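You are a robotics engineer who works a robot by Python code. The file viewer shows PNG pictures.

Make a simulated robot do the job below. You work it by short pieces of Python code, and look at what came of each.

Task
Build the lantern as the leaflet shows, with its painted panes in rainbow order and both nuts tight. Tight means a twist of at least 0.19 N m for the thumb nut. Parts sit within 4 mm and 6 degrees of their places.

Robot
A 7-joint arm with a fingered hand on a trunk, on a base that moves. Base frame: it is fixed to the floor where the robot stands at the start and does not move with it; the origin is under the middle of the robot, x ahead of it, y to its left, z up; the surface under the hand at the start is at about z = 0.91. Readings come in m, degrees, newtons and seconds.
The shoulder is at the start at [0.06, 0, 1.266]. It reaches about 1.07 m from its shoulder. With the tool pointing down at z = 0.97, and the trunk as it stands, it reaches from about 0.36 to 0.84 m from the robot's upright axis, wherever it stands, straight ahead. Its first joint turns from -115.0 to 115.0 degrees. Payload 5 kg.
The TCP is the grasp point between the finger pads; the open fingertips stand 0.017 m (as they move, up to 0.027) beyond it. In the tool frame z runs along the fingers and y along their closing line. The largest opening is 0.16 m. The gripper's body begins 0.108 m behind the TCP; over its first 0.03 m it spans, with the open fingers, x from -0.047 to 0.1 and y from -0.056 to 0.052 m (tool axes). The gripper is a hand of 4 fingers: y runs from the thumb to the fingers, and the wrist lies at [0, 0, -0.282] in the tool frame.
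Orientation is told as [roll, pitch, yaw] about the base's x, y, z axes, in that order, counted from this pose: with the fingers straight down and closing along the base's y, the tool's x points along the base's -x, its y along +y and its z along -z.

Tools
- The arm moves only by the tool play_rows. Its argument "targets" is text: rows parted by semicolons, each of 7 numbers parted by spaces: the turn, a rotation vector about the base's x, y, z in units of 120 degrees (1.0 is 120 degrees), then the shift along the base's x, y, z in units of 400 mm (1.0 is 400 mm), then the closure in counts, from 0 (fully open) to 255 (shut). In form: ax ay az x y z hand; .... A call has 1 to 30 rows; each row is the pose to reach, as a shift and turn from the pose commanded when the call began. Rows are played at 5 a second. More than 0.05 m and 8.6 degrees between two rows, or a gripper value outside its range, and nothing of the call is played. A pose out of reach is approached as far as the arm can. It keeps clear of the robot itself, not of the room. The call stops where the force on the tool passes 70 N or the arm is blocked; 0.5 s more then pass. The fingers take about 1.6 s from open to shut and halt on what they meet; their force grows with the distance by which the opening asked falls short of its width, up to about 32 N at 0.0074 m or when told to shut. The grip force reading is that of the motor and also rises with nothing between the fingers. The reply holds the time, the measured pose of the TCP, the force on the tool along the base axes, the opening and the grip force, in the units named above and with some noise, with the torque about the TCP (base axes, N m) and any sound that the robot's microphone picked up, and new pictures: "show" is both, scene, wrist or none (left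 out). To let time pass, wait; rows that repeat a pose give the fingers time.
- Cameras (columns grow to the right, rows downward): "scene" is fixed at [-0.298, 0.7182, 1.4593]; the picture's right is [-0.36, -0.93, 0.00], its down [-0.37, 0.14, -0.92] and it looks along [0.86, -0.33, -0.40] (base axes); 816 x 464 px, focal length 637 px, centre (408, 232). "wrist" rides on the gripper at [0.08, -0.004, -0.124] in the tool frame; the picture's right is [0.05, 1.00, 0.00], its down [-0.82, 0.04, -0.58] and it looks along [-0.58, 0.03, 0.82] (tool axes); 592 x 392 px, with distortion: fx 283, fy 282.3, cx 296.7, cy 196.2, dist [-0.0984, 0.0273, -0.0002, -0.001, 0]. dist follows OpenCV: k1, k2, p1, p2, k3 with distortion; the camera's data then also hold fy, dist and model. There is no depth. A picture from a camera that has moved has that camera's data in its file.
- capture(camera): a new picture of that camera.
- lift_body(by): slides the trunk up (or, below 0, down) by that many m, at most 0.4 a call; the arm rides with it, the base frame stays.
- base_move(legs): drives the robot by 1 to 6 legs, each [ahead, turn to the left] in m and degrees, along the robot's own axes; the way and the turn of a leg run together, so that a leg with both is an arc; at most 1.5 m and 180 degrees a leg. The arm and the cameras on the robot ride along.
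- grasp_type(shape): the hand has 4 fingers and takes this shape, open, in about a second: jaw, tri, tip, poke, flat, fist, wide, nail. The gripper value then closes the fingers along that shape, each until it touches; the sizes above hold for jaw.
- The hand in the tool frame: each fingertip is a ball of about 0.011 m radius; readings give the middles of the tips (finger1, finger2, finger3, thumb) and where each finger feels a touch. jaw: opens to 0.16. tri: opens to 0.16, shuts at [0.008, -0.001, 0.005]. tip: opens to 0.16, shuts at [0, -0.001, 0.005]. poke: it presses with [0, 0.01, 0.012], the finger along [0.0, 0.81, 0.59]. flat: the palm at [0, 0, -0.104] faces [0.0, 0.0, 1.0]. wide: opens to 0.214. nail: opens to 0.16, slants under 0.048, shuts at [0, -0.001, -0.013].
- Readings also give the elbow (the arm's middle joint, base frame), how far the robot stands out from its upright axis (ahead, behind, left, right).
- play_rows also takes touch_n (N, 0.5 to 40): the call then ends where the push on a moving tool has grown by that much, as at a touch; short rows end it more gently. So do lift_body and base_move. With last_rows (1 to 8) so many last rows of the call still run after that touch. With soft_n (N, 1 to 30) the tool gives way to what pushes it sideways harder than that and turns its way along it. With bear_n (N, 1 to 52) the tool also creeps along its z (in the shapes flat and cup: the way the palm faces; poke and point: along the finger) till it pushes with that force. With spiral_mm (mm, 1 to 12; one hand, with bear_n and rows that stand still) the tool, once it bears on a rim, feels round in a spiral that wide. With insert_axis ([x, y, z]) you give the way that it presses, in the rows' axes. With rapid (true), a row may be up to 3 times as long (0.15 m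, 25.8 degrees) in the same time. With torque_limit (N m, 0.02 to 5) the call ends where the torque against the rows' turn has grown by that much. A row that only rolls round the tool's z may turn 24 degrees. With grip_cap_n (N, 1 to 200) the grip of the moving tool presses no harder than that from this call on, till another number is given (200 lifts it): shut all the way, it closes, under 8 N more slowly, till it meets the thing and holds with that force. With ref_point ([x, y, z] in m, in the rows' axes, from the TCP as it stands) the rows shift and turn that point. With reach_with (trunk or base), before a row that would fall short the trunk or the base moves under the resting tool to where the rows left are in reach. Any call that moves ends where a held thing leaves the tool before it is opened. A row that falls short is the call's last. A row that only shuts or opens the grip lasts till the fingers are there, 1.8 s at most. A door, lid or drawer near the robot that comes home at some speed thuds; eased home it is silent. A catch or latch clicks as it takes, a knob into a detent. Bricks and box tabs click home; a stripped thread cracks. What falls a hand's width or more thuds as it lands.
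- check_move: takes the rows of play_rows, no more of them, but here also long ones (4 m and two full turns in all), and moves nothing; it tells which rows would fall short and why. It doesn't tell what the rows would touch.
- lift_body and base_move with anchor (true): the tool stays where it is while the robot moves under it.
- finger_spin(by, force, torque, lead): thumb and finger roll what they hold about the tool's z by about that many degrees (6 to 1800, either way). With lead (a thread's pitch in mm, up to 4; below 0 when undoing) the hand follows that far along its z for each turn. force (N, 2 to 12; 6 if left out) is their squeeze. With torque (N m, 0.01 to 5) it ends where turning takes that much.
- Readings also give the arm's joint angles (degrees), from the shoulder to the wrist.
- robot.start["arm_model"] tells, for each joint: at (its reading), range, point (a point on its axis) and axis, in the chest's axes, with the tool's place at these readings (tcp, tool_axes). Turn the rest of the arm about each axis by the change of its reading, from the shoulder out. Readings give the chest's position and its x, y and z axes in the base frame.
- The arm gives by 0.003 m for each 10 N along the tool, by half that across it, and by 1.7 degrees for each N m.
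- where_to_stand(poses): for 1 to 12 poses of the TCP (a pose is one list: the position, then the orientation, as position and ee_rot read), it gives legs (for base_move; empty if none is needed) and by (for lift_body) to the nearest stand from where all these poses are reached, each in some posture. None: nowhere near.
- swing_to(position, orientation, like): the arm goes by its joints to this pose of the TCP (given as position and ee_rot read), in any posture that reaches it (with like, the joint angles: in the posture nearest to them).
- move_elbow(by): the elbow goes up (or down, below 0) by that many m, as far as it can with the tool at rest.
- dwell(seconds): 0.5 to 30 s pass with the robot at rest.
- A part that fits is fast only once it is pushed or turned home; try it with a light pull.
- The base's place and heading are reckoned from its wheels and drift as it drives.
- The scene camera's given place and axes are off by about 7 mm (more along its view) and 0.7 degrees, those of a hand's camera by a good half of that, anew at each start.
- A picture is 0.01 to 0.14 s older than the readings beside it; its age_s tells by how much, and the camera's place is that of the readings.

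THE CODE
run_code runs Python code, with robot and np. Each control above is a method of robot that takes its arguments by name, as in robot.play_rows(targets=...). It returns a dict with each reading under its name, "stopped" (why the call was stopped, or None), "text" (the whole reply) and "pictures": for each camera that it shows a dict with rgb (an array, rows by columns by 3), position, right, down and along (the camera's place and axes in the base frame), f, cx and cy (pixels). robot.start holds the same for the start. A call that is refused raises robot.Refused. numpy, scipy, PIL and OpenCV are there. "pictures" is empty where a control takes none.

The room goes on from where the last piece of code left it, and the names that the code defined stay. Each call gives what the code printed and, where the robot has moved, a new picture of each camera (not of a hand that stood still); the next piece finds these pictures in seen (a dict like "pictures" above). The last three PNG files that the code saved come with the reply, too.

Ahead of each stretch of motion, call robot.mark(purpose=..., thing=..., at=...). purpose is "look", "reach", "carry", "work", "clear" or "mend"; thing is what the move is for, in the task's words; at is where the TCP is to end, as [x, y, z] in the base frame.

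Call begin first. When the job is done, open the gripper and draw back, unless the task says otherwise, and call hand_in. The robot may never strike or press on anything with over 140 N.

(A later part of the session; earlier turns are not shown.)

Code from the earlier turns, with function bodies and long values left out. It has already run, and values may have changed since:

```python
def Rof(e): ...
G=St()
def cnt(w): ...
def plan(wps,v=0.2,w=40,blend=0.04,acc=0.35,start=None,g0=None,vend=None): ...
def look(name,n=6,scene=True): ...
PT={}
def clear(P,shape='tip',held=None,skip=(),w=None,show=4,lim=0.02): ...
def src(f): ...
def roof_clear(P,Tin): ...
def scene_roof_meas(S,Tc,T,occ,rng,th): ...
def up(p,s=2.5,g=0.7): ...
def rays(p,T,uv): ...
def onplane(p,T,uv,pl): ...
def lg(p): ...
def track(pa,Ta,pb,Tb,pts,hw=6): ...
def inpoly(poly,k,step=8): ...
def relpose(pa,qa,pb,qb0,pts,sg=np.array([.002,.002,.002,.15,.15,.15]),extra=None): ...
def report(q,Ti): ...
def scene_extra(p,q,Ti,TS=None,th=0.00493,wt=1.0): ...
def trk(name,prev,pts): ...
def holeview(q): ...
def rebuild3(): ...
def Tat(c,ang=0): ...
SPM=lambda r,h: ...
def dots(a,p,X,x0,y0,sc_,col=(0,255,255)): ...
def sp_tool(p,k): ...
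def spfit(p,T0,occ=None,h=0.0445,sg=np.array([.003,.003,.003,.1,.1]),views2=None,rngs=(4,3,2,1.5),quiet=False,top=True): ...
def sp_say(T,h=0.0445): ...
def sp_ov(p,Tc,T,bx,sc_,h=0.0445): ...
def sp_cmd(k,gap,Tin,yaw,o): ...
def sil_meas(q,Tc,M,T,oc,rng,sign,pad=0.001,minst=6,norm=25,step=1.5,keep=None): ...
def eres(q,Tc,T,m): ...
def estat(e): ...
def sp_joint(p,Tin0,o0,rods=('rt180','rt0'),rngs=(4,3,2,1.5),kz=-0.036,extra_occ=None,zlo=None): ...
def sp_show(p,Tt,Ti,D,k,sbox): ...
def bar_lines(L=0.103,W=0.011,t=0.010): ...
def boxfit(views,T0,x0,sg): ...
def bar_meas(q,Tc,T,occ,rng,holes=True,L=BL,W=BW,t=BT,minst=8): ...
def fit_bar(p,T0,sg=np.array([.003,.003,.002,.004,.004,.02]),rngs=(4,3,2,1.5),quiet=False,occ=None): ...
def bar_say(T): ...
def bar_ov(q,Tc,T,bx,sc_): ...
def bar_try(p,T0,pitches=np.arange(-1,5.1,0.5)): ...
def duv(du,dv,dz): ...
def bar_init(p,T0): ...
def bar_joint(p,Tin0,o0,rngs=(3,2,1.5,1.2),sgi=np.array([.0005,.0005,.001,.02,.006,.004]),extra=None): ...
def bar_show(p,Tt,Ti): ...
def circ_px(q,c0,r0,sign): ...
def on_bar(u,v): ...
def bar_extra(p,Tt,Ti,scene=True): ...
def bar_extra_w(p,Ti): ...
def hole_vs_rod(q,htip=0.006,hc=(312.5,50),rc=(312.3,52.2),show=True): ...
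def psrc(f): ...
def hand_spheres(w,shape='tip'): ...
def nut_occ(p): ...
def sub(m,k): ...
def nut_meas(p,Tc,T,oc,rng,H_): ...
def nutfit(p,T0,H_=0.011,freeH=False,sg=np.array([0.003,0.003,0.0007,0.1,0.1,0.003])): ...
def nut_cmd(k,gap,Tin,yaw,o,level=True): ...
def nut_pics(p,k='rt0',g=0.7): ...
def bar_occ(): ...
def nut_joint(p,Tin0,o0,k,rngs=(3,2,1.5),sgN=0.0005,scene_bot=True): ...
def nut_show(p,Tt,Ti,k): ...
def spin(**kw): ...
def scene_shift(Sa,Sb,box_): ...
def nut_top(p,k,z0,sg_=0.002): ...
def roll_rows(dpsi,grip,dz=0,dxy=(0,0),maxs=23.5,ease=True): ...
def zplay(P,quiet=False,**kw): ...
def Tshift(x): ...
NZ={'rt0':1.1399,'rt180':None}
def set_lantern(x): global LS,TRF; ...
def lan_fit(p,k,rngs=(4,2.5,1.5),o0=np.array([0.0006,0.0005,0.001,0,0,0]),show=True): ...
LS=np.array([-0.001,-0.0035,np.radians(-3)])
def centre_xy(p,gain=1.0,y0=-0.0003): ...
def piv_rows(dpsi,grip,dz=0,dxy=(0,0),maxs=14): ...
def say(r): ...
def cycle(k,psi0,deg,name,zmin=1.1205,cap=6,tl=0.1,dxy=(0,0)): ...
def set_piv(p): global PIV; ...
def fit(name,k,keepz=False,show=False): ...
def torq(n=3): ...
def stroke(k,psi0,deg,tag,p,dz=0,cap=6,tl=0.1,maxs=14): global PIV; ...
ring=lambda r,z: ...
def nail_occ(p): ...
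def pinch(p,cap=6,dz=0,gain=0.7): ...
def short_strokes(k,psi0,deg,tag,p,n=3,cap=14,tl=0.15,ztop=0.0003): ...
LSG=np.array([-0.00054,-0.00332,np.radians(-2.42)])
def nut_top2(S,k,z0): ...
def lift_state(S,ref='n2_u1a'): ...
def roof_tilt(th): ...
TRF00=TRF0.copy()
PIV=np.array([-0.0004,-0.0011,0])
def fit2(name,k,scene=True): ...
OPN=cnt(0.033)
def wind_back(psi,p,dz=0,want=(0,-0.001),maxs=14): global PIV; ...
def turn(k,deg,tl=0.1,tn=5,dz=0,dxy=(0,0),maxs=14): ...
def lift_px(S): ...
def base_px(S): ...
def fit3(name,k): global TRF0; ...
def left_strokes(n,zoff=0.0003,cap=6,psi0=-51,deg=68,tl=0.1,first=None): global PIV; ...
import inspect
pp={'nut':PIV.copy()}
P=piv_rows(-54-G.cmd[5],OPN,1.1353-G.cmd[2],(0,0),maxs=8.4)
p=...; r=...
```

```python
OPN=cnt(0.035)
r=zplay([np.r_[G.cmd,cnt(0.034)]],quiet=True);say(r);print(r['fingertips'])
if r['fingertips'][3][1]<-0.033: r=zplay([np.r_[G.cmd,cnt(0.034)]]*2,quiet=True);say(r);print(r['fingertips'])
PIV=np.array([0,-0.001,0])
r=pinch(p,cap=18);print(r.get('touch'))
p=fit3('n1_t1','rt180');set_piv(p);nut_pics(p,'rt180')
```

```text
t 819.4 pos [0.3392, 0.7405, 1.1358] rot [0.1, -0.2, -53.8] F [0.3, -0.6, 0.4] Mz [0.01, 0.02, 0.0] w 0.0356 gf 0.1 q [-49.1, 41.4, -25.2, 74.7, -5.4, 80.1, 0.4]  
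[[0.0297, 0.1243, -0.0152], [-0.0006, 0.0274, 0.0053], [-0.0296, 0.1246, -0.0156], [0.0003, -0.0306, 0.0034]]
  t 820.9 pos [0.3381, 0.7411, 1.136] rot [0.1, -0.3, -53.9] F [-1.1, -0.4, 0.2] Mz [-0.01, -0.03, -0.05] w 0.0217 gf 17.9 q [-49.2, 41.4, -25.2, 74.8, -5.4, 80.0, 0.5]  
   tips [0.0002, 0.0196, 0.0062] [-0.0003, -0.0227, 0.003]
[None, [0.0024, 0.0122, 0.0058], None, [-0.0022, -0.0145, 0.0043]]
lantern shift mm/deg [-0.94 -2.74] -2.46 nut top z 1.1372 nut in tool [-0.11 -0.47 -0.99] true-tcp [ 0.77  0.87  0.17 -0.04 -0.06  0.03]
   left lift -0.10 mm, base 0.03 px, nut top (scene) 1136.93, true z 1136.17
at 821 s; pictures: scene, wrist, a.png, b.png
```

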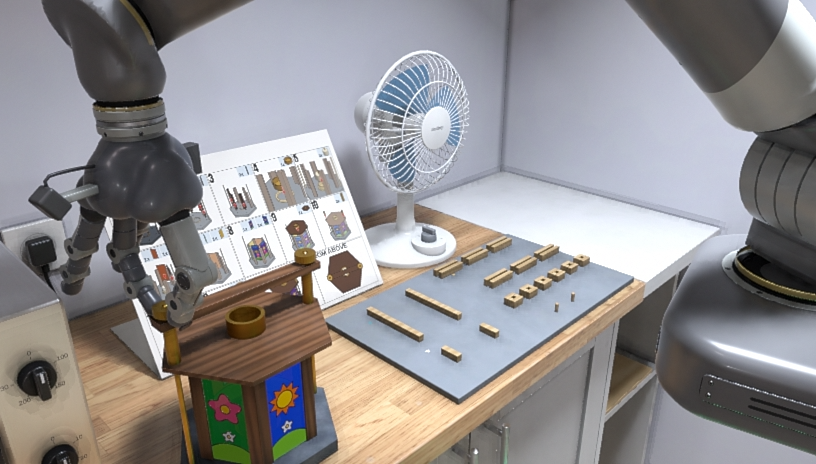

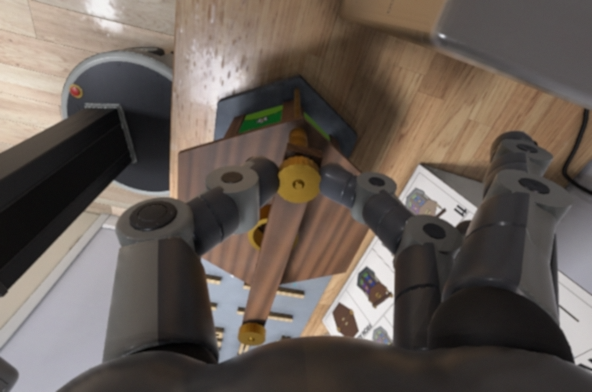

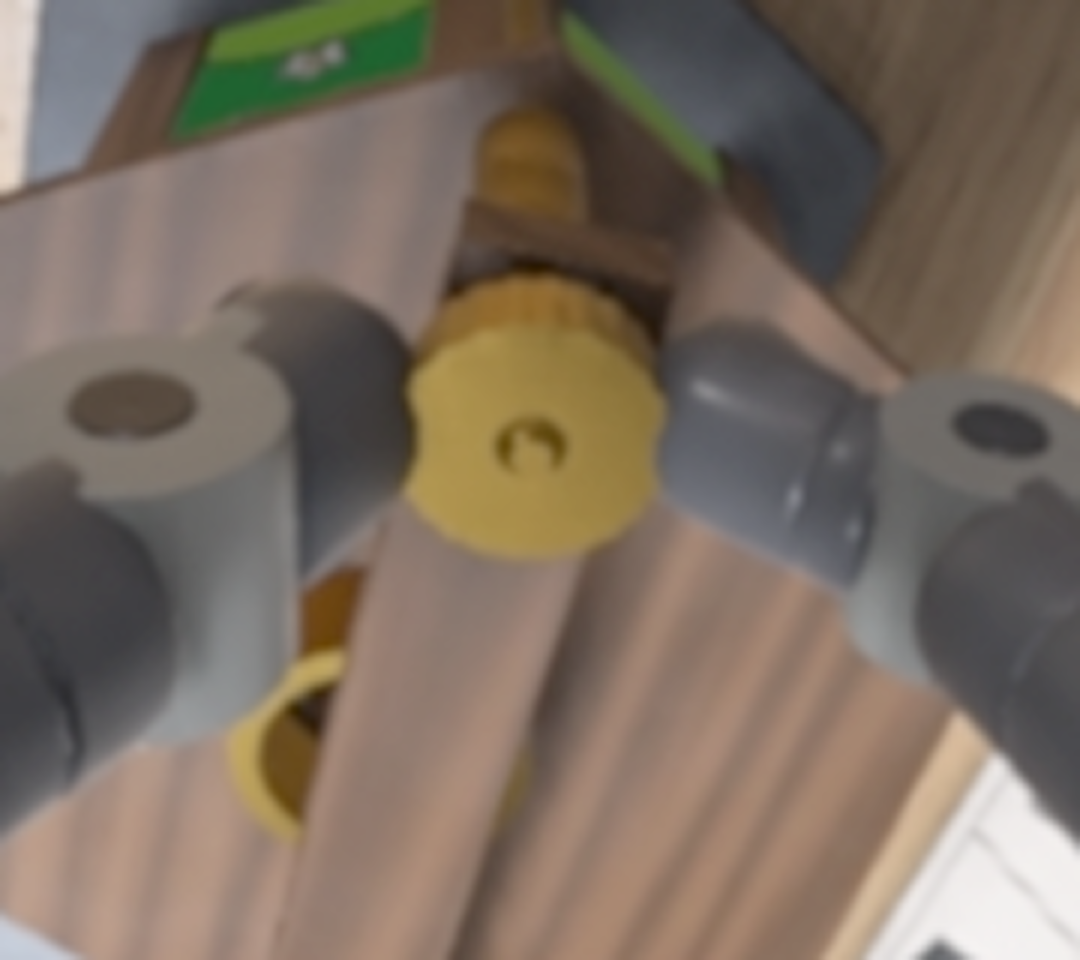

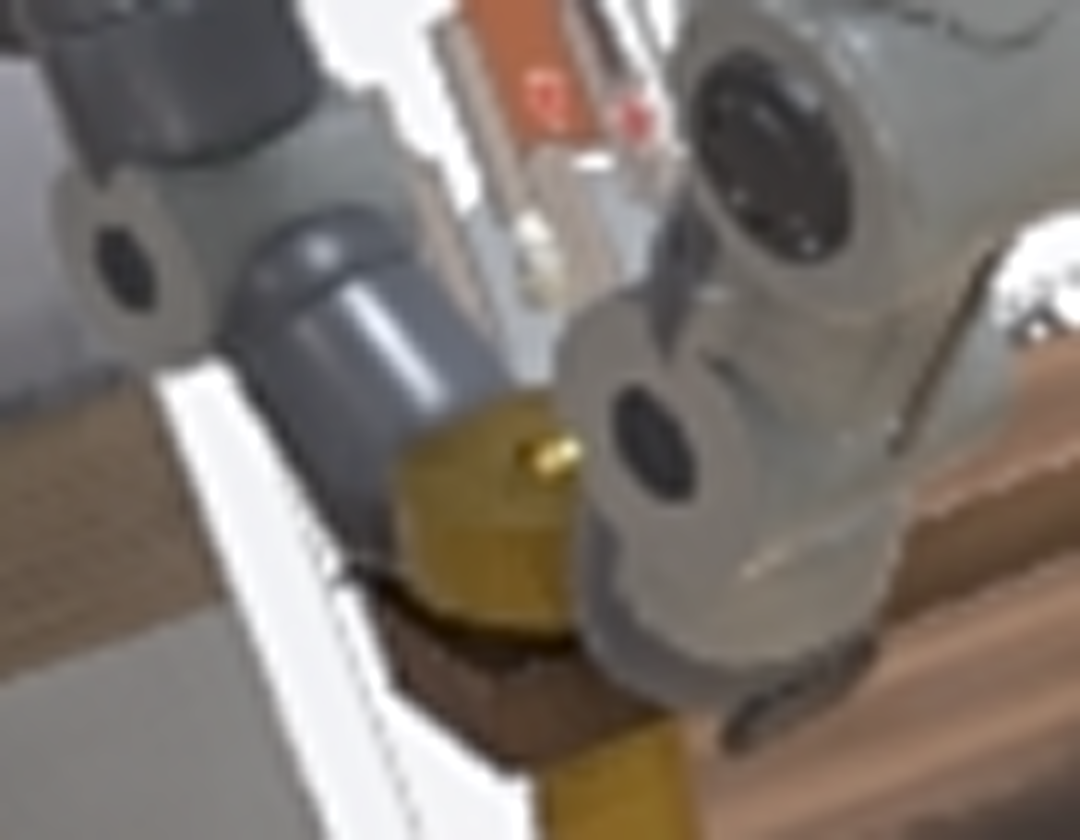

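```python
PIV=np.array([0,-0.0008,0])
r=turn('rt180',34,tl=0.27,tn=6,maxs=5);print(r['stopped'])
torq(3)
p=fit3('n1_t2','rt180');nut_pics(p,'rt180')
```

```text
t 823.0 pos [0.3383, 0.7419, 1.1408] rot [-0.1, -0.2, -87.7] F [-0.1, 1.6, 3.9] Mz [0.05, 0.05, 0.01] w 0.018 gf 17.6 q [-53.9, 43.2, -33.9, 74.2, 0.3, 82.6, 29.4]  
  turned 34, total 1664 [[0.0307, 0.0948, 0.005], [0.0004, 0.0152, 0.0051], [-0.0294, 0.0952, 0.0044], [-0.0002, -0.0187, 0.0031]] [None, [-0.0001, 0.0109, 0.0043], None, [-0.0002, -0.0128, 0.0043]]
None
torques [[-0.08, -0.02, 0.02], [-0.01, 0.06, -0.02], [-0.02, 0.02, 0.0]] mean Mz 0.000 F [-0.94, 0.16, 8.5] gf 18.0 w 0.0188
lantern shift mm/deg [-0.79 -3.41] -2.58 nut top z 1.1378 nut in tool [-0.98  0.27  2.68] true-tcp [ 0.25 -0.11 -0.2  -0.05  0.16  0.04]
   left lift 0.22 mm, base 0.56 px, nut top (scene) 1134.63, true z 1140.50
at 825 s; pictures: scene, wrist, a.png, b.png
```

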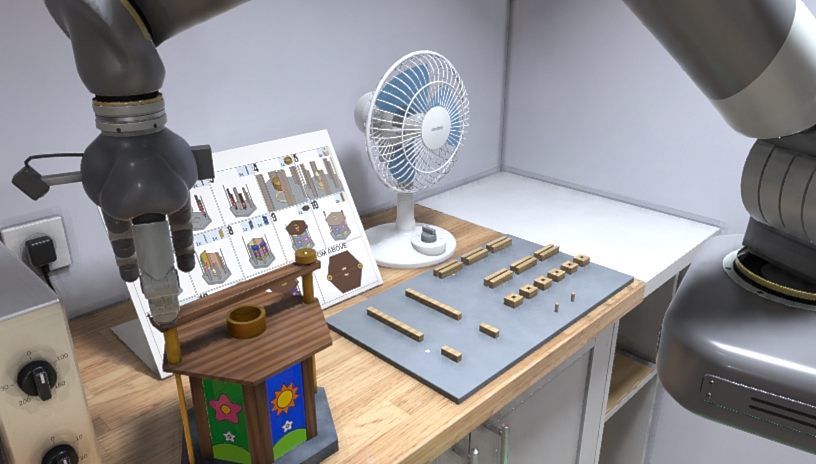

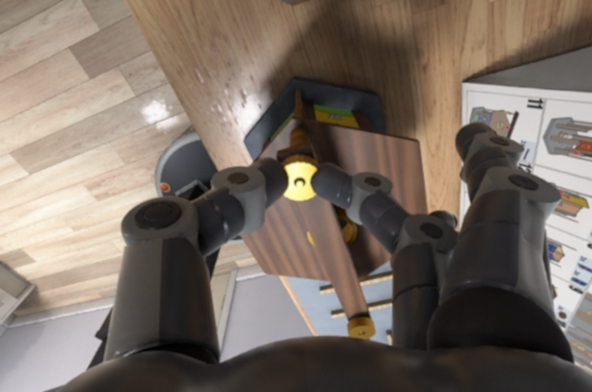

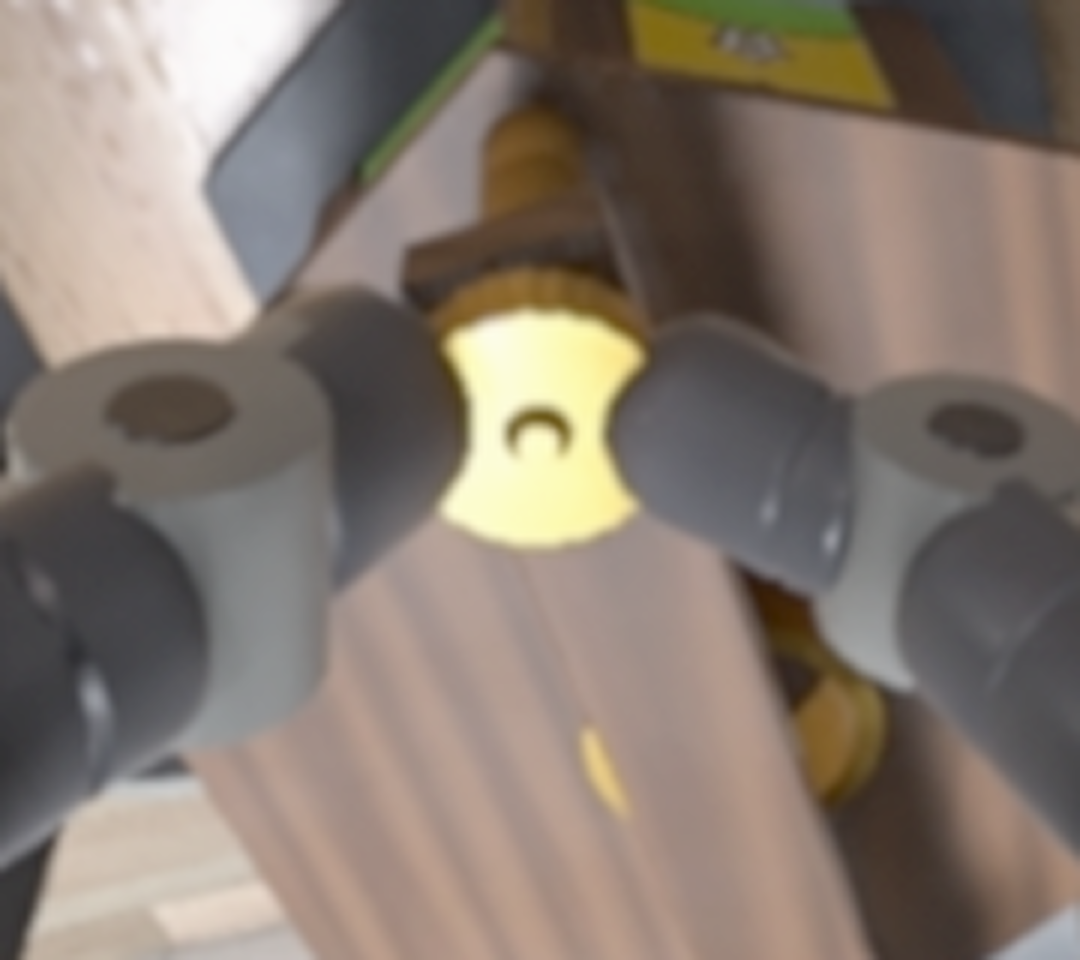

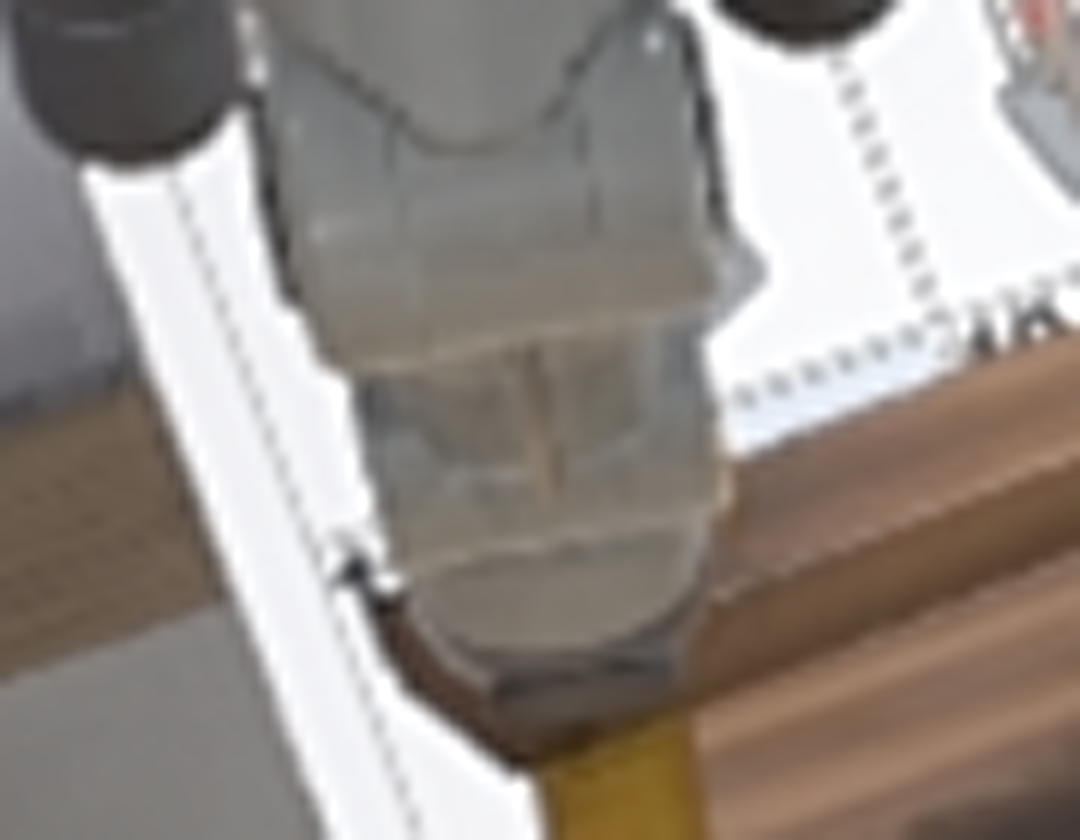

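```python
r=zplay([np.r_[G.cmd,OPN]],quiet=True);say(r);print(r['fingertips'])
NZ['rt180']=1.1371
p=fit3('n1_t3','rt180');lift_state(p['S']);nut_pics(p,'rt180')
```

```text
t 826.6 pos [0.3381, 0.7424, 1.1406] rot [-0.1, -0.3, -87.8] F [-0.1, 0.7, 0.2] Mz [-0.03, -0.01, 0.02] w 0.0353 gf 0.0 q [-53.9, 43.2, -33.8, 74.2, 0.2, 82.8, 29.4]  
[[0.0298, 0.1241, -0.014], [-0.0005, 0.0283, 0.005], [-0.03, 0.1239, -0.0139], [0.0002, -0.0284, 0.0039]]
lantern shift mm/deg [-0.84 -3.5 ] -2.81 nut top z 1.1381 nut in tool [-1.16  0.4   2.35] true-tcp [ 0.59 -0.17 -0.2  -0.05  0.16  0.06]
   left lift 0.33 mm, base 0.59 px, nut top (scene) 1137.27, true z 1140.40
[('roofL', [0.44, -0.3]), ('chim', [0.09, -0.25]), ('roofR', [0.24, -0.04]), ('flower', [0.59, -0.25]), ('sun', [0.4, -0.23]), ('baseR', [0.38, -0.36])]
at 827 s; pictures: scene, wrist, a.png, b.png
```

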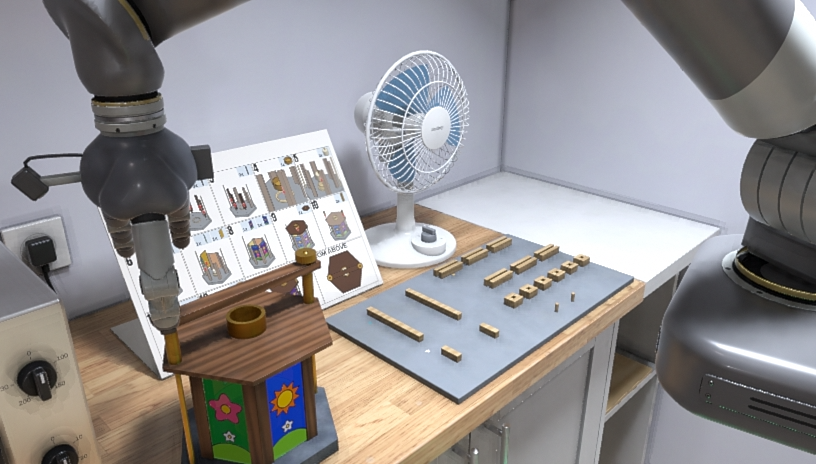

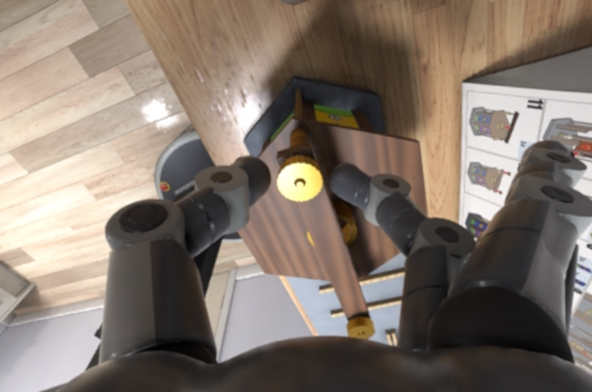

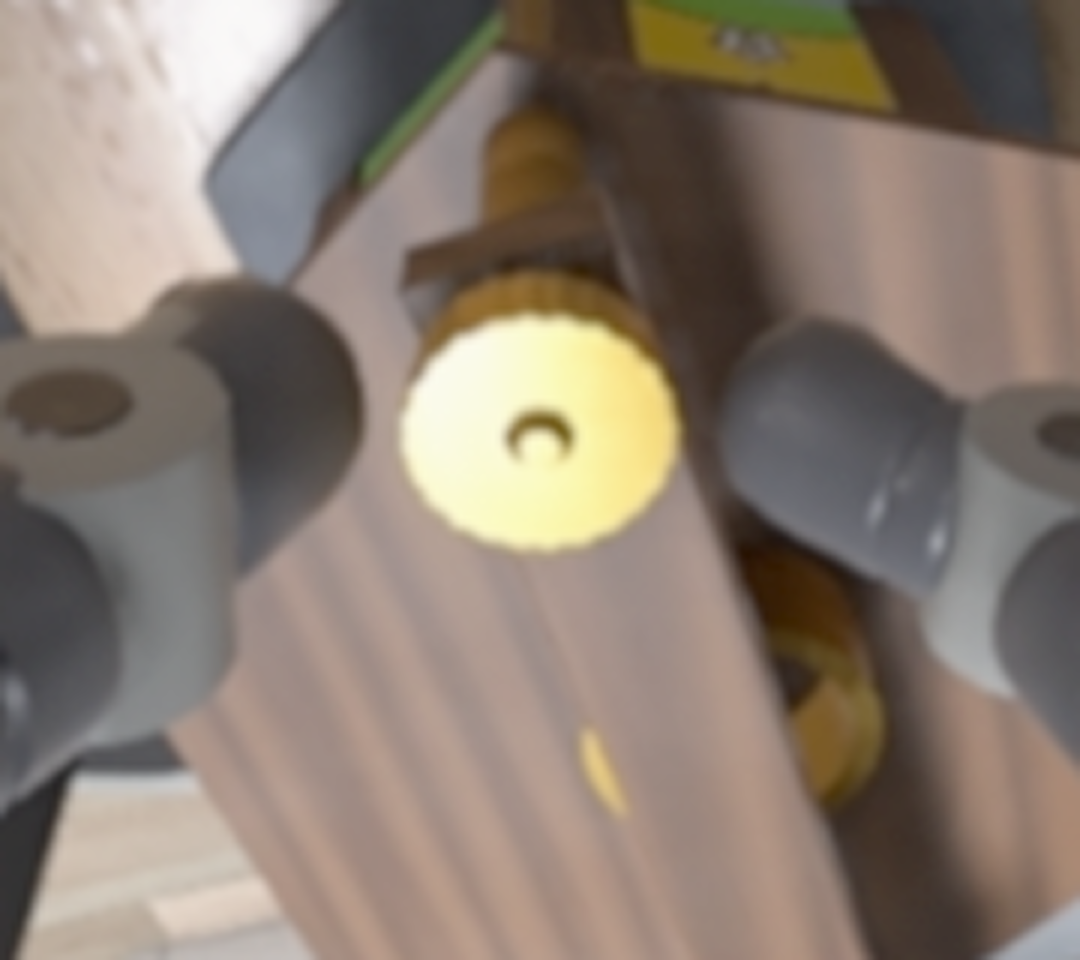

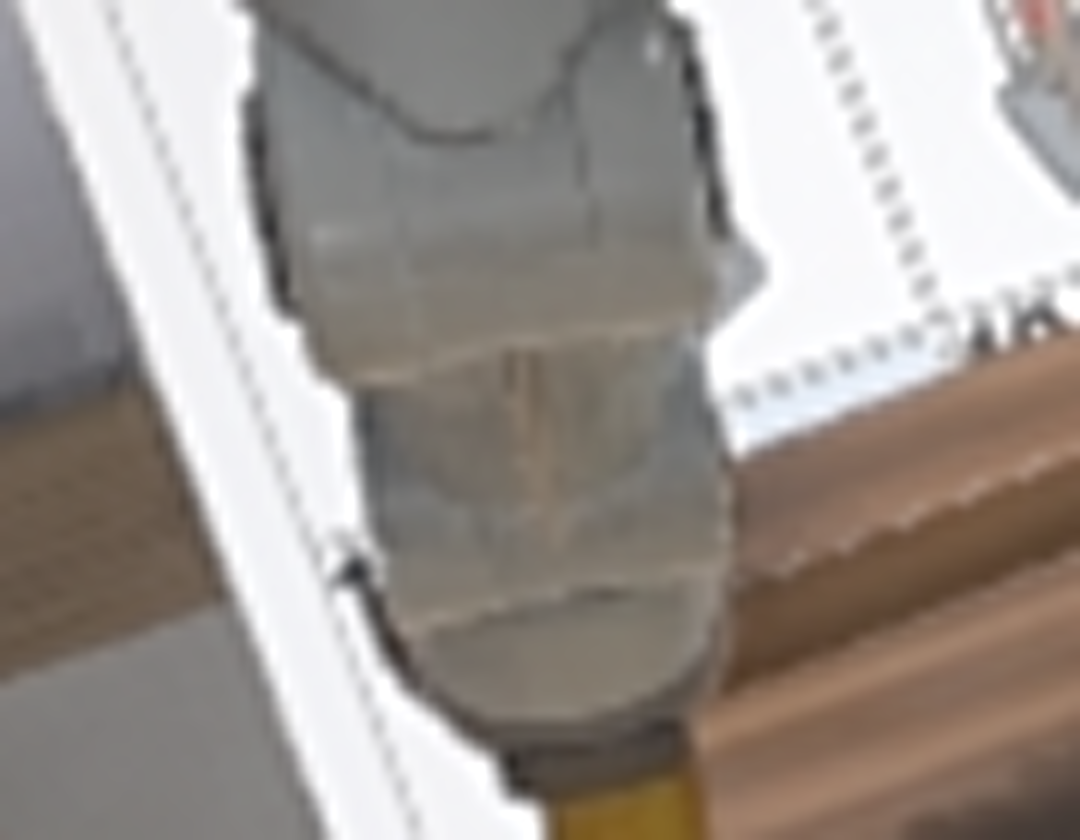

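```python
for P,kw,r in G.log[-4:]:
    print(np.round(P,4),kw);print(r['text']);print('-----')
print(G.cmd)
```

```text
[[  0.3377   0.7409   1.1353   0.       0.     -54.     200.8125]] {}
time: 819.4
position: [0.3392, 0.7405, 1.1358]
ee_rot: [0.1, -0.2, -53.8]
force: [0.3, -0.6, 0.4]
mean force: [0.06, 0.01, -0.19]
torque: [0.01, 0.02, 0.0]
grip_width: 0.0356
finger_force: 0.1
shape: tip
fingertips: [[0.0297, 0.1243, -0.0152], [-0.0006, 0.0274, 0.0053], [-0.0296, 0.1246, -0.0156], [0.0003, -0.0306, 0.0034]]
joint angles: [-49.1, 41.4, -25.2, 74.7, -5.4, 80.1, 0.4]
elbow: [0.1538, 0.4101, 1.533]
joints allow a turn about the tool's z of: [240.0, -190.0]
trunk travel left (down, up): [-0.875, 0.115]
robot x, y, heading: [0.063, 0.0944, 36.5]
stands out: [0.742, 0.302, 0.467, 0.345]
chest position: [0.067, 0.0949, 1.2655]
chest axes: [[0.8048, 0.5936, -0.0001], [-0.5936, 0.8048, -0.0002], [-0.0001, 0.0002, 1.0]]
-----
[[  0.3377   0.7409   1.1353   0.       0.     -54.     255.    ]] {'grip_cap_n': 18}
time: 820.9
position: [0.3381, 0.7411, 1.136]
ee_rot: [0.1, -0.3, -53.9]
force: [-1.1, -0.4, 0.2]
mean force: [0.2, -0.26, 0.12]
torque: [-0.01, -0.03, -0.05]
grip_width: 0.0217
finger_force: 17.9
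shape: tip
fingertips: [[0.0298, 0.1101, -0.0022], [0.0002, 0.0196, 0.0062], [-0.0303, 0.1116, -0.0033], [-0.0003, -0.0227, 0.003]]
touch: [-, [0.0024, 0.0122, 0.0058], -, [-0.0022, -0.0145, 0.0043]]
joint angles: [-49.2, 41.4, -25.2, 74.8, -5.4, 80.0, 0.5]
elbow: [0.1538, 0.4101, 1.533]
joints allow a turn about the tool's z of: [240.0, -190.0]
trunk travel left (down, up): [-0.875, 0.115]
robot x, y, heading: [0.063, 0.0944, 36.5]
stands out: [0.728, 0.302, 0.467, 0.345]
chest position: [0.067, 0.0949, 1.2655]
chest axes: [[0.8048, 0.5936, -0.0001], [-0.5936, 0.8048, -0.0003], [-0.0001, 0.0003, 1.0]]
-----
[[  0.3377   0.7409   1.1353   0.       0.     -56.8732 255.    ]
 [  0.3378   0.7408   1.1353   0.       0.     -61.662  255.    ]
 [  0.3378   0.7408   1.1353   0.       0.     -66.4507 255.    ]
 [  0.3378   0.7407   1.1353   0.       0.     -71.2394 255.    ]
 [  0.3378   0.7407   1.1353   0.       0.     -76.0282 255.    ]
 [  0.3378   0.7406   1.1353   0.       0.     -80.8169 255.    ]
 [  0.3379   0.7405   1.1353   0.       0.     -85.6056 255.    ]
 [  0.3379   0.7405   1.1353   0.       0.     -88.     255.    ]] {'touch_n': 6, 'torque_limit': 0.27}
time: 823.0
position: [0.3383, 0.7419, 1.1408]
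ee_rot: [-0.1, -0.2, -87.7]
force: [-0.1, 1.6, 3.9]
torque: [0.05, 0.05, 0.01]
grip_width: 0.018
finger_force: 17.6
shape: tip
fingertips: [[0.0307, 0.0948, 0.005], [0.0004, 0.0152, 0.0051], [-0.0294, 0.0952, 0.0044], [-0.0002, -0.0187, 0.0031]]
touch: [-, [-0.0001, 0.0109, 0.0043], -, [-0.0002, -0.0128, 0.0043]]
joint angles: [-53.9, 43.2, -33.9, 74.2, 0.3, 82.6, 29.4]
elbow: [0.1341, 0.4188, 1.5248]
joints allow a turn about the tool's z of: [210.0, -230.0]
trunk travel left (down, up): [-0.875, 0.115]
robot x, y, heading: [0.063, 0.0944, 36.5]
stands out: [0.714, 0.302, 0.456, 0.345]
chest position: [0.0672, 0.0934, 1.2648]
chest axes: [[0.8048, 0.5936, 0.0005], [-0.5936, 0.8048, 0.0001], [-0.0004, -0.0004, 1.0]]
-----
[[  0.3379   0.7405   1.1353   0.       0.     -88.     199.2188]] {}
time: 826.6
position: [0.3381, 0.7424, 1.1406]
ee_rot: [-0.1, -0.3, -87.8]
force: [-0.1, 0.7, 0.2]
mean force: [0.25, 0.02, 0.81]
torque: [-0.03, -0.01, 0.02]
grip_width: 0.0353
finger_force: 0.0
shape: tip
fingertips: [[0.0298, 0.1241, -0.014], [-0.0005, 0.0283, 0.005], [-0.03, 0.1239, -0.0139], [0.0002, -0.0284, 0.0039]]
joint angles: [-53.9, 43.2, -33.8, 74.2, 0.2, 82.8, 29.4]
elbow: [0.1341, 0.4188, 1.5248]
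joints allow a turn about the tool's z of: [210.0, -230.0]
trunk travel left (down, up): [-0.874, 0.116]
robot x, y, heading: [0.063, 0.0944, 36.5]
stands out: [0.74, 0.302, 0.457, 0.345]
chest position: [0.0668, 0.0941, 1.2658]
chest axes: [[0.8048, 0.5936, -0.0001], [-0.5936, 0.8048, -0.0002], [-0.0001, 0.0002, 1.0]]
-----
[  0.33785864   0.7404979    1.1353       0.           0.
 -88.        ]
at 827 s; pictures: none, as the robot has not moved
```

```python
PIV=np.array([0,-0.0008,0])
P=piv_rows(-55-G.cmd[5],OPN,0,(0,0),maxs=10)
r=zplay(P,quiet=True,touch_n=3.5);say(r);print(G.cmd)
NZ['rt180']=1.1371
p=look('n1_t4');TRF0=TRF00.copy();set_lantern(LSG);lan_fit(p,'rt180',show=False);print(p['true'],LS,LSG)
```

```text
t 828.0 pos [0.3391, 0.7403, 1.1355] rot [-0.1, -0.4, -54.8] F [0.7, -0.6, -0.3] Mz [-0.02, 0.03, 0.01] w 0.0357 gf 0.0 q [-49.2, 41.5, -25.3, 74.6, -5.4, 80.4, 1.1]  
[  0.33771445   0.74092884   1.1353       0.           0.
 -55.        ]
lantern shift mm/deg [-0.53 -3.65] -2.62 nut top z 1.1372 nut in tool [-1.09 -0.24 -1.38] true-tcp [-0.35  1.52  0.29  0.01 -0.09  0.08]
[  0.33874577   0.74182063   1.13578885  -0.08909654  -0.49268343
 -54.72387478] [-0.00053191 -0.00365045 -0.04577158] [-0.00054    -0.00332    -0.04223697]
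at 828 s; pictures: scene, wrist
```

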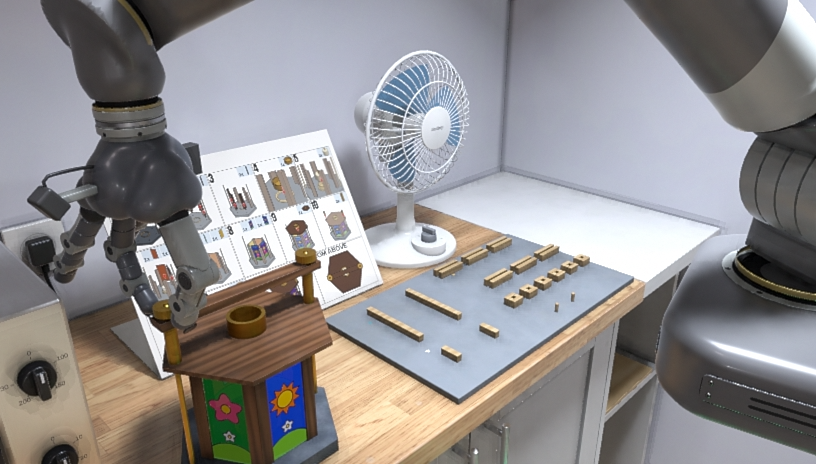

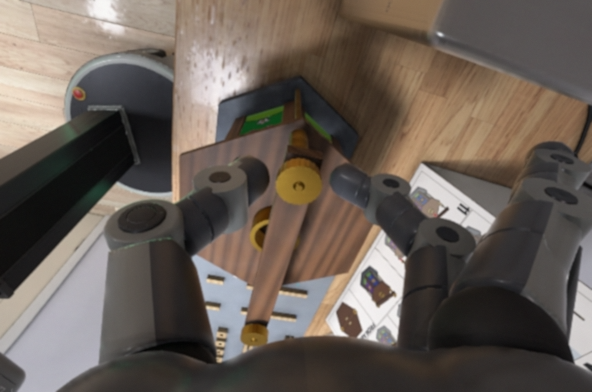

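```python
LSG=np.array([-0.00040,-0.00385,np.radians(-2.62)]);set_lantern(LSG)
def lean(a,d,grip,n=3):
    ax=Rof([0,0,G.cmd[5]])[:,0];f=np.array([0.3,0.75,1.0]) if n==3 else np.arange(1,n+1)/n
    rows=';'.join('%.5f %.5f %.5f %.5f %.5f %.5f %.1f'%(*(ax*a*t/120),*(np.array(d)*t/0.4),grip) for t in f)
    r=robot.play_rows(targets=rows,show='none',touch_n=3.5);G.last=r;G.cmd[:3]+=d;G.grip=grip;say(r);return r
def fit4(name,k):
    global TRF0
    p=look(name);TRF0=TRF00.copy();set_lantern(LSG);z_=NZ[k];lan_fit(p,k,show=False);set_lantern(LSG);NZ[k]=z_;print('   true',np.round(p['true'],4));return p
d=np.r_[centre_xy(p,1.0,-0.0008),0]
r=lean(-3.6,d,OPN)
p=fit4('n1_t5','rt180');nut_pics(p,'rt180')
R=Rof(p['true'][3:6]);print([(R@np.array(t)+p['true'][:3]).round(4) for t in (r['fingertips'][1],r['fingertips'][3])])
```

```text
t 829.1 pos [0.3395, 0.7399, 1.1355] rot [3.4, -0.1, -54.9] F [-0.4, 0.1, 0.0] Mz [-0.05, -0.01, 0.02] w 0.0357 gf 0.1 q [-51.2, 39.5, -26.3, 78.5, -4.5, 74.4, 4.2]  
lantern shift mm/deg [-0.49 -3.73] -2.5 nut top z 1.1373 nut in tool [-0.64 -0.27 -1.21] true-tcp [-0.54  1.45  0.6  -0.01 -0.13  0.08]
   true [  0.339    0.7414   1.1361   3.3939  -0.233  -54.8225]
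[array([0.3626, 0.7574, 1.1328]), array([0.3146, 0.7244, 1.1303])]
at 829 s; pictures: scene, wrist, a.png, b.png
```

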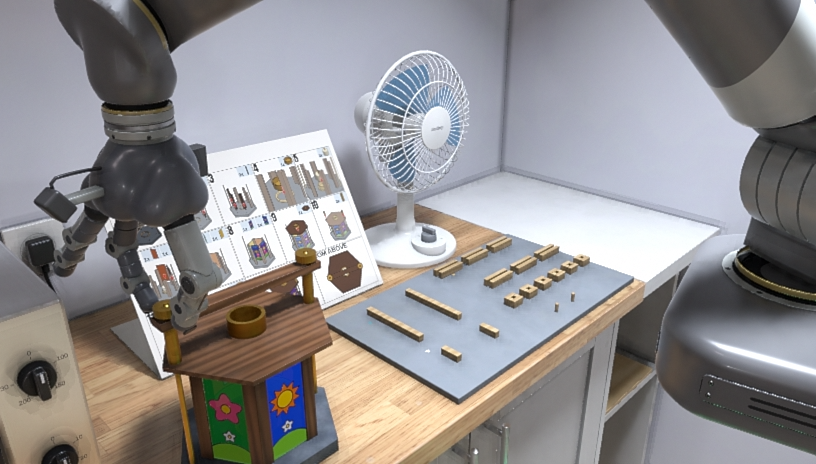

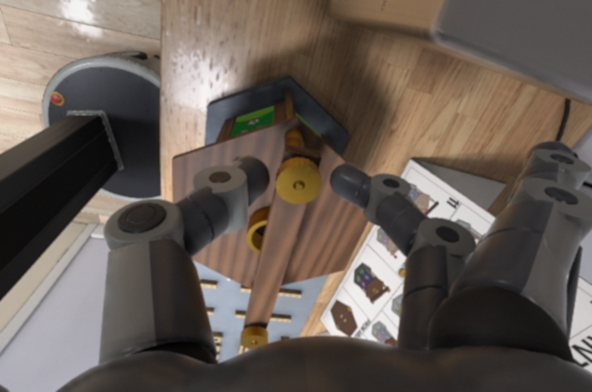

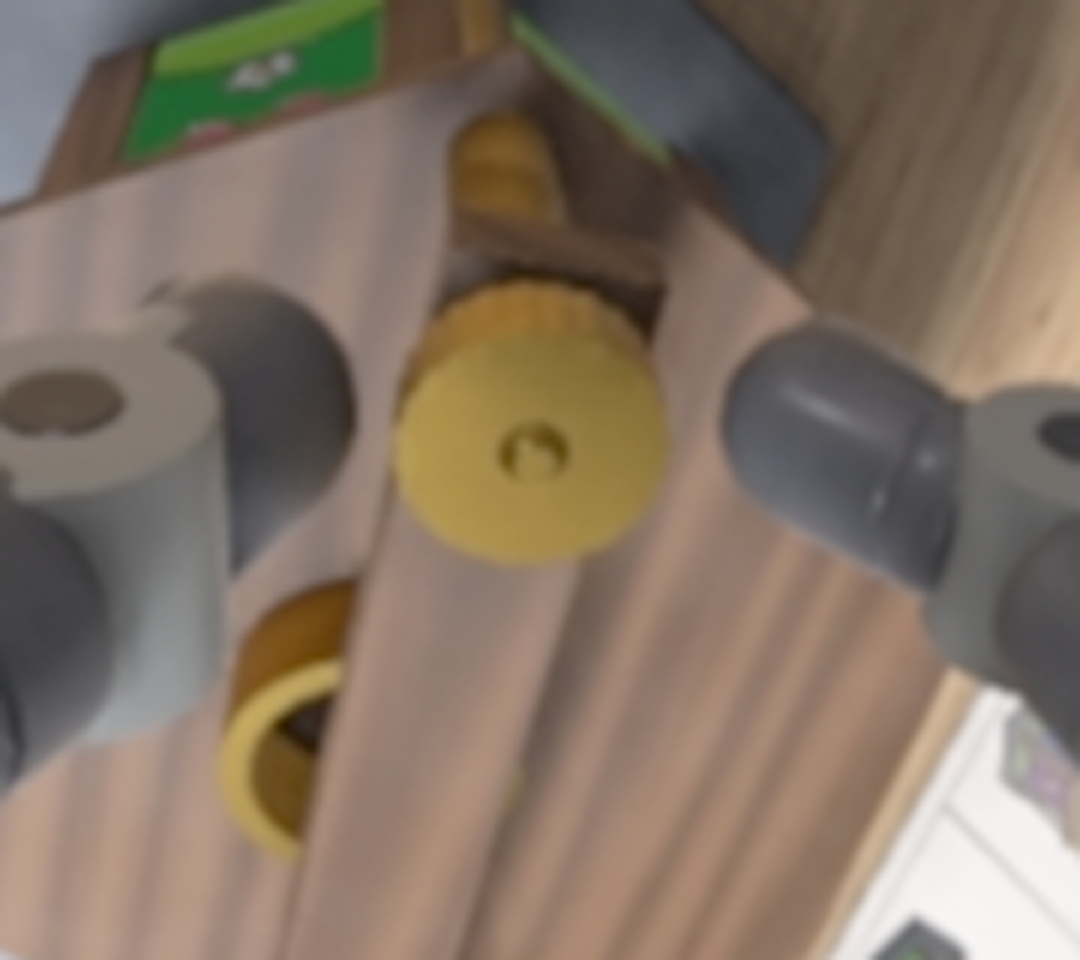

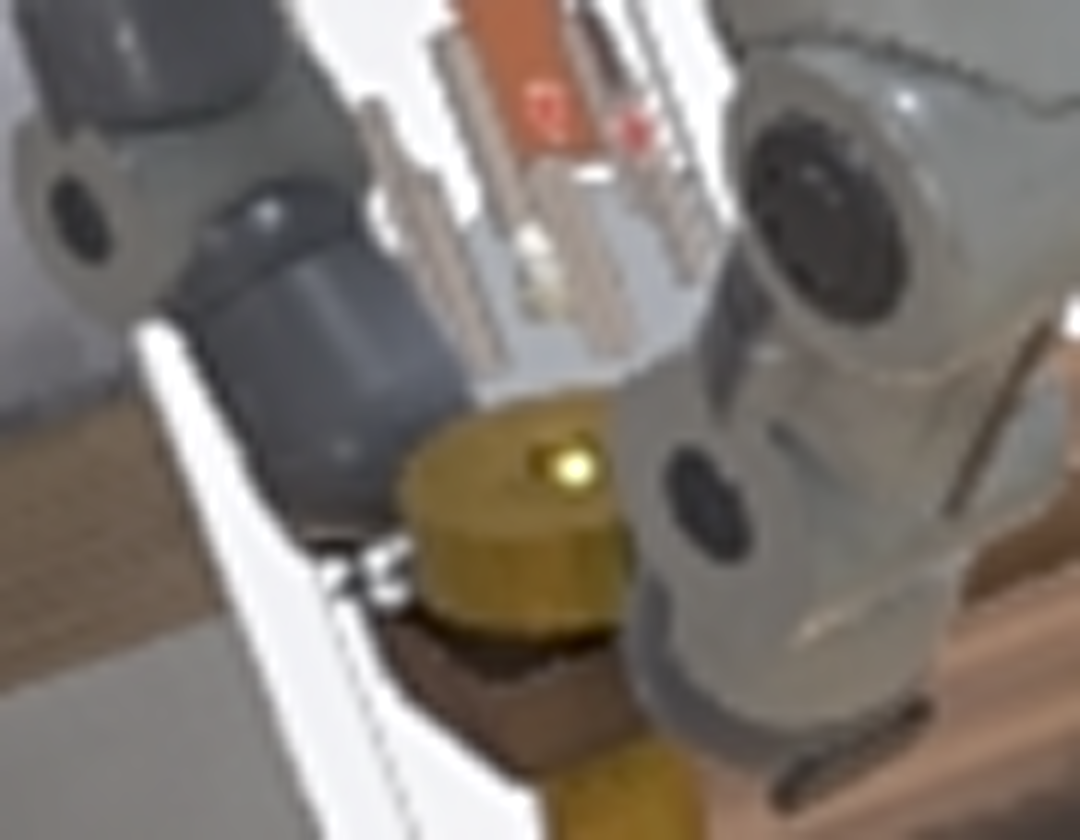

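```python
PIV=np.array([0,-0.0008,0])
r=zplay([np.r_[G.cmd,255]],quiet=True,grip_cap_n=14);say(r);print(r['fingertips'],r.get('touch'))
if r['grip_width']<0.0245:
    r=turn('rt180',8,tl=0.26,tn=5,maxs=4)
p=fit4('n1_t6','rt180');nut_pics(p,'rt180')
```

```text
t 830.6 pos [0.3394, 0.74, 1.1354] rot [3.3, -0.1, -54.8] F [-0.4, 0.3, 0.0] Mz [0.01, 0.03, 0.05] w 0.0215 gf 13.6 q [-51.2, 39.5, -26.2, 78.4, -4.6, 74.4, 4.1]  
[[0.0298, 0.1145, -0.0072], [0.0001, 0.0186, 0.0061], [-0.0304, 0.1153, -0.0067], [0.0003, -0.0238, 0.0041]] [None, [-0.0023, 0.0117, 0.0044], None, [0.0009, -0.0139, 0.0045]]
  t 831.7 pos [0.339, 0.7407, 1.137] rot [3.4, -0.4, -62.8] F [-3.7, -0.1, 0.4] Mz [0.02, 0.02, 0.07] w 0.022 gf 13.6 q [-52.5, 40.2, -28.2, 77.9, -4.0, 75.5, 11.3]  
  turned 8, total 1672 [[0.0299, 0.0972, 0.0025], [0.0001, 0.0186, 0.0061], [-0.0303, 0.0953, 0.004], [0.0003, -0.0238, 0.0041]] [None, [-0.0025, 0.0106, 0.0051], None, [0.0004, -0.014, 0.005]]
lantern shift mm/deg [-0.49 -3.56] -2.52 nut top z 1.1379 nut in tool [-0.51 -0.41 -1.44] true-tcp [ 0.29  0.8  -0.51 -0.01  0.07  0.03]
   true [  0.3393   0.7415   1.1365   3.3873  -0.3339 -62.7692]
at 832 s; pictures: scene, wrist, a.png, b.png
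```

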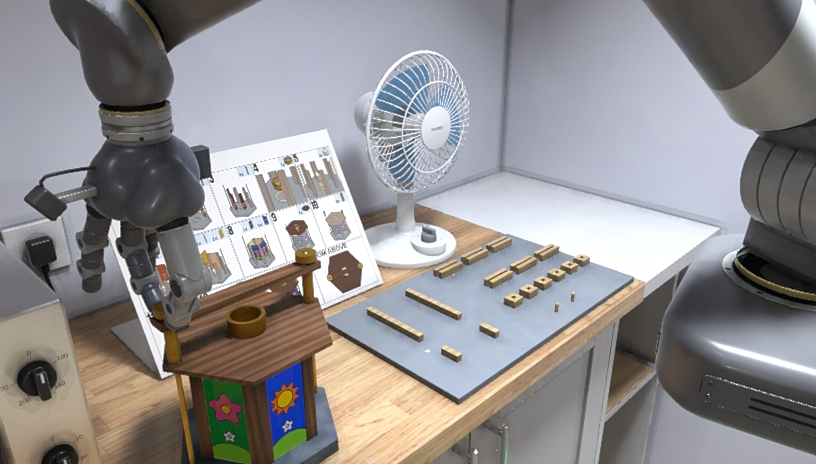

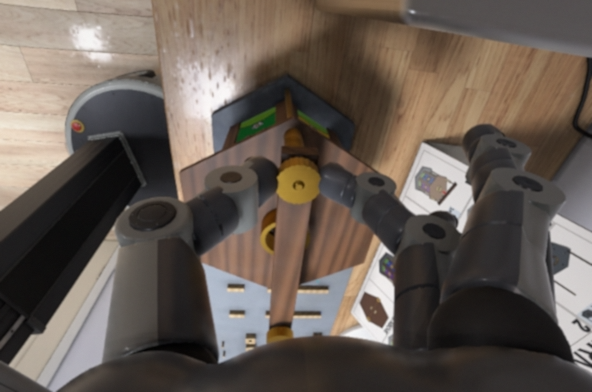

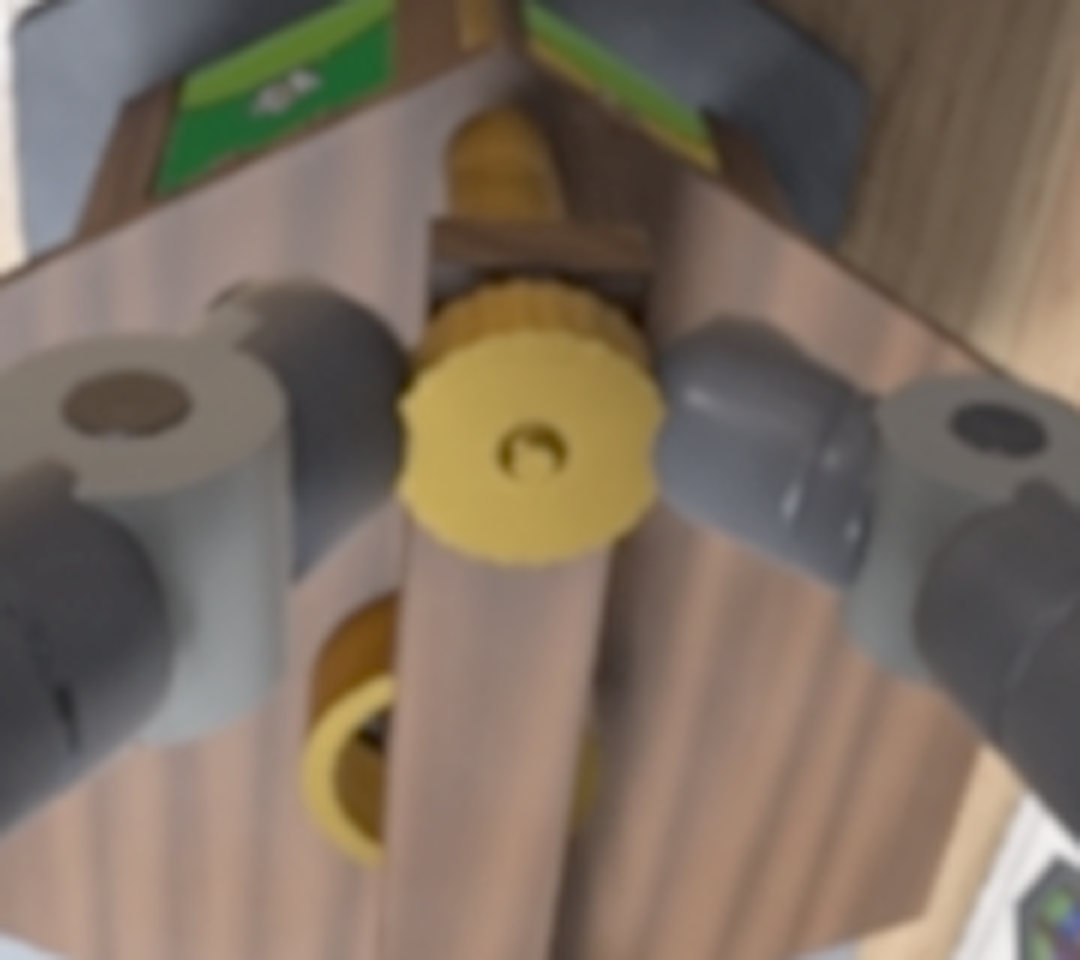

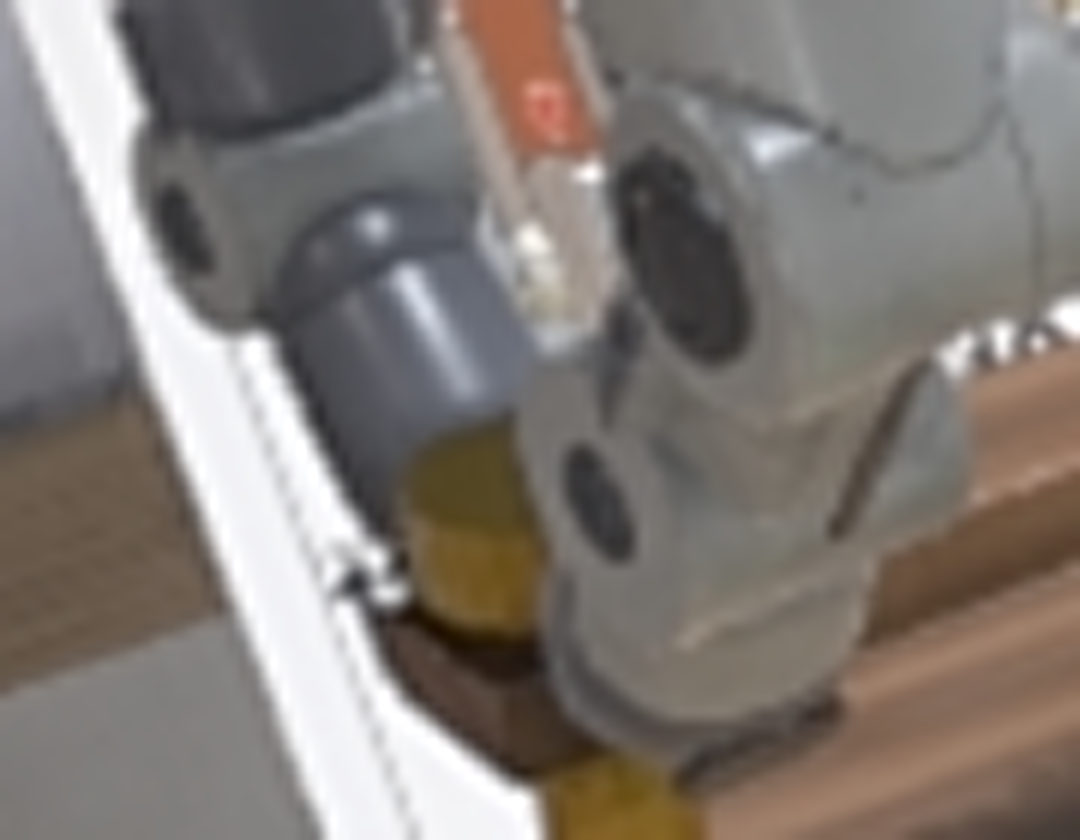

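```python
r=turn('rt180',20,tl=0.2,tn=5,dxy=(-0.0006,0),maxs=4);print(r['stopped'])
torq(2)
p=fit4('n1_t7','rt180');nut_pics(p,'rt180')
```

```text
t 833.3 pos [0.3391, 0.7407, 1.1365] rot [3.3, -0.2, -82.4] F [0.4, 0.2, 0.8] Mz [0.05, 0.04, 0.15] w 0.0218 gf 13.9 q [-55.1, 42.0, -32.6, 76.8, -1.9, 77.7, 28.6]  
  turned 20, total 1691 [[0.0307, 0.0951, 0.0052], [0.0001, 0.0186, 0.0061], [-0.0303, 0.0953, 0.004], [0.0003, -0.0238, 0.0041]] [None, [-0.0018, 0.012, 0.0046], None, [0.0003, -0.013, 0.0043]]
None
torques [[0.0, 0.0, 0.1], [0.0, 0.02, 0.07]] mean Mz 0.085 F [-0.16, -0.16, 0.26] gf 14.3 w 0.0218
lantern shift mm/deg [-0.42 -3.79] -2.57 nut top z 1.1381 nut in tool [-0.64 -0.17 -2.09] true-tcp [ 0.41  0.61 -0.43 -0.06  0.16  0.06]
   true [ 3.39400e-01  7.41300e-01  1.13610e+00  3.24390e+00 -4.06000e-02
 -8.22377e+01]
at 834 s; pictures: scene, wrist, a.png, b.png
```

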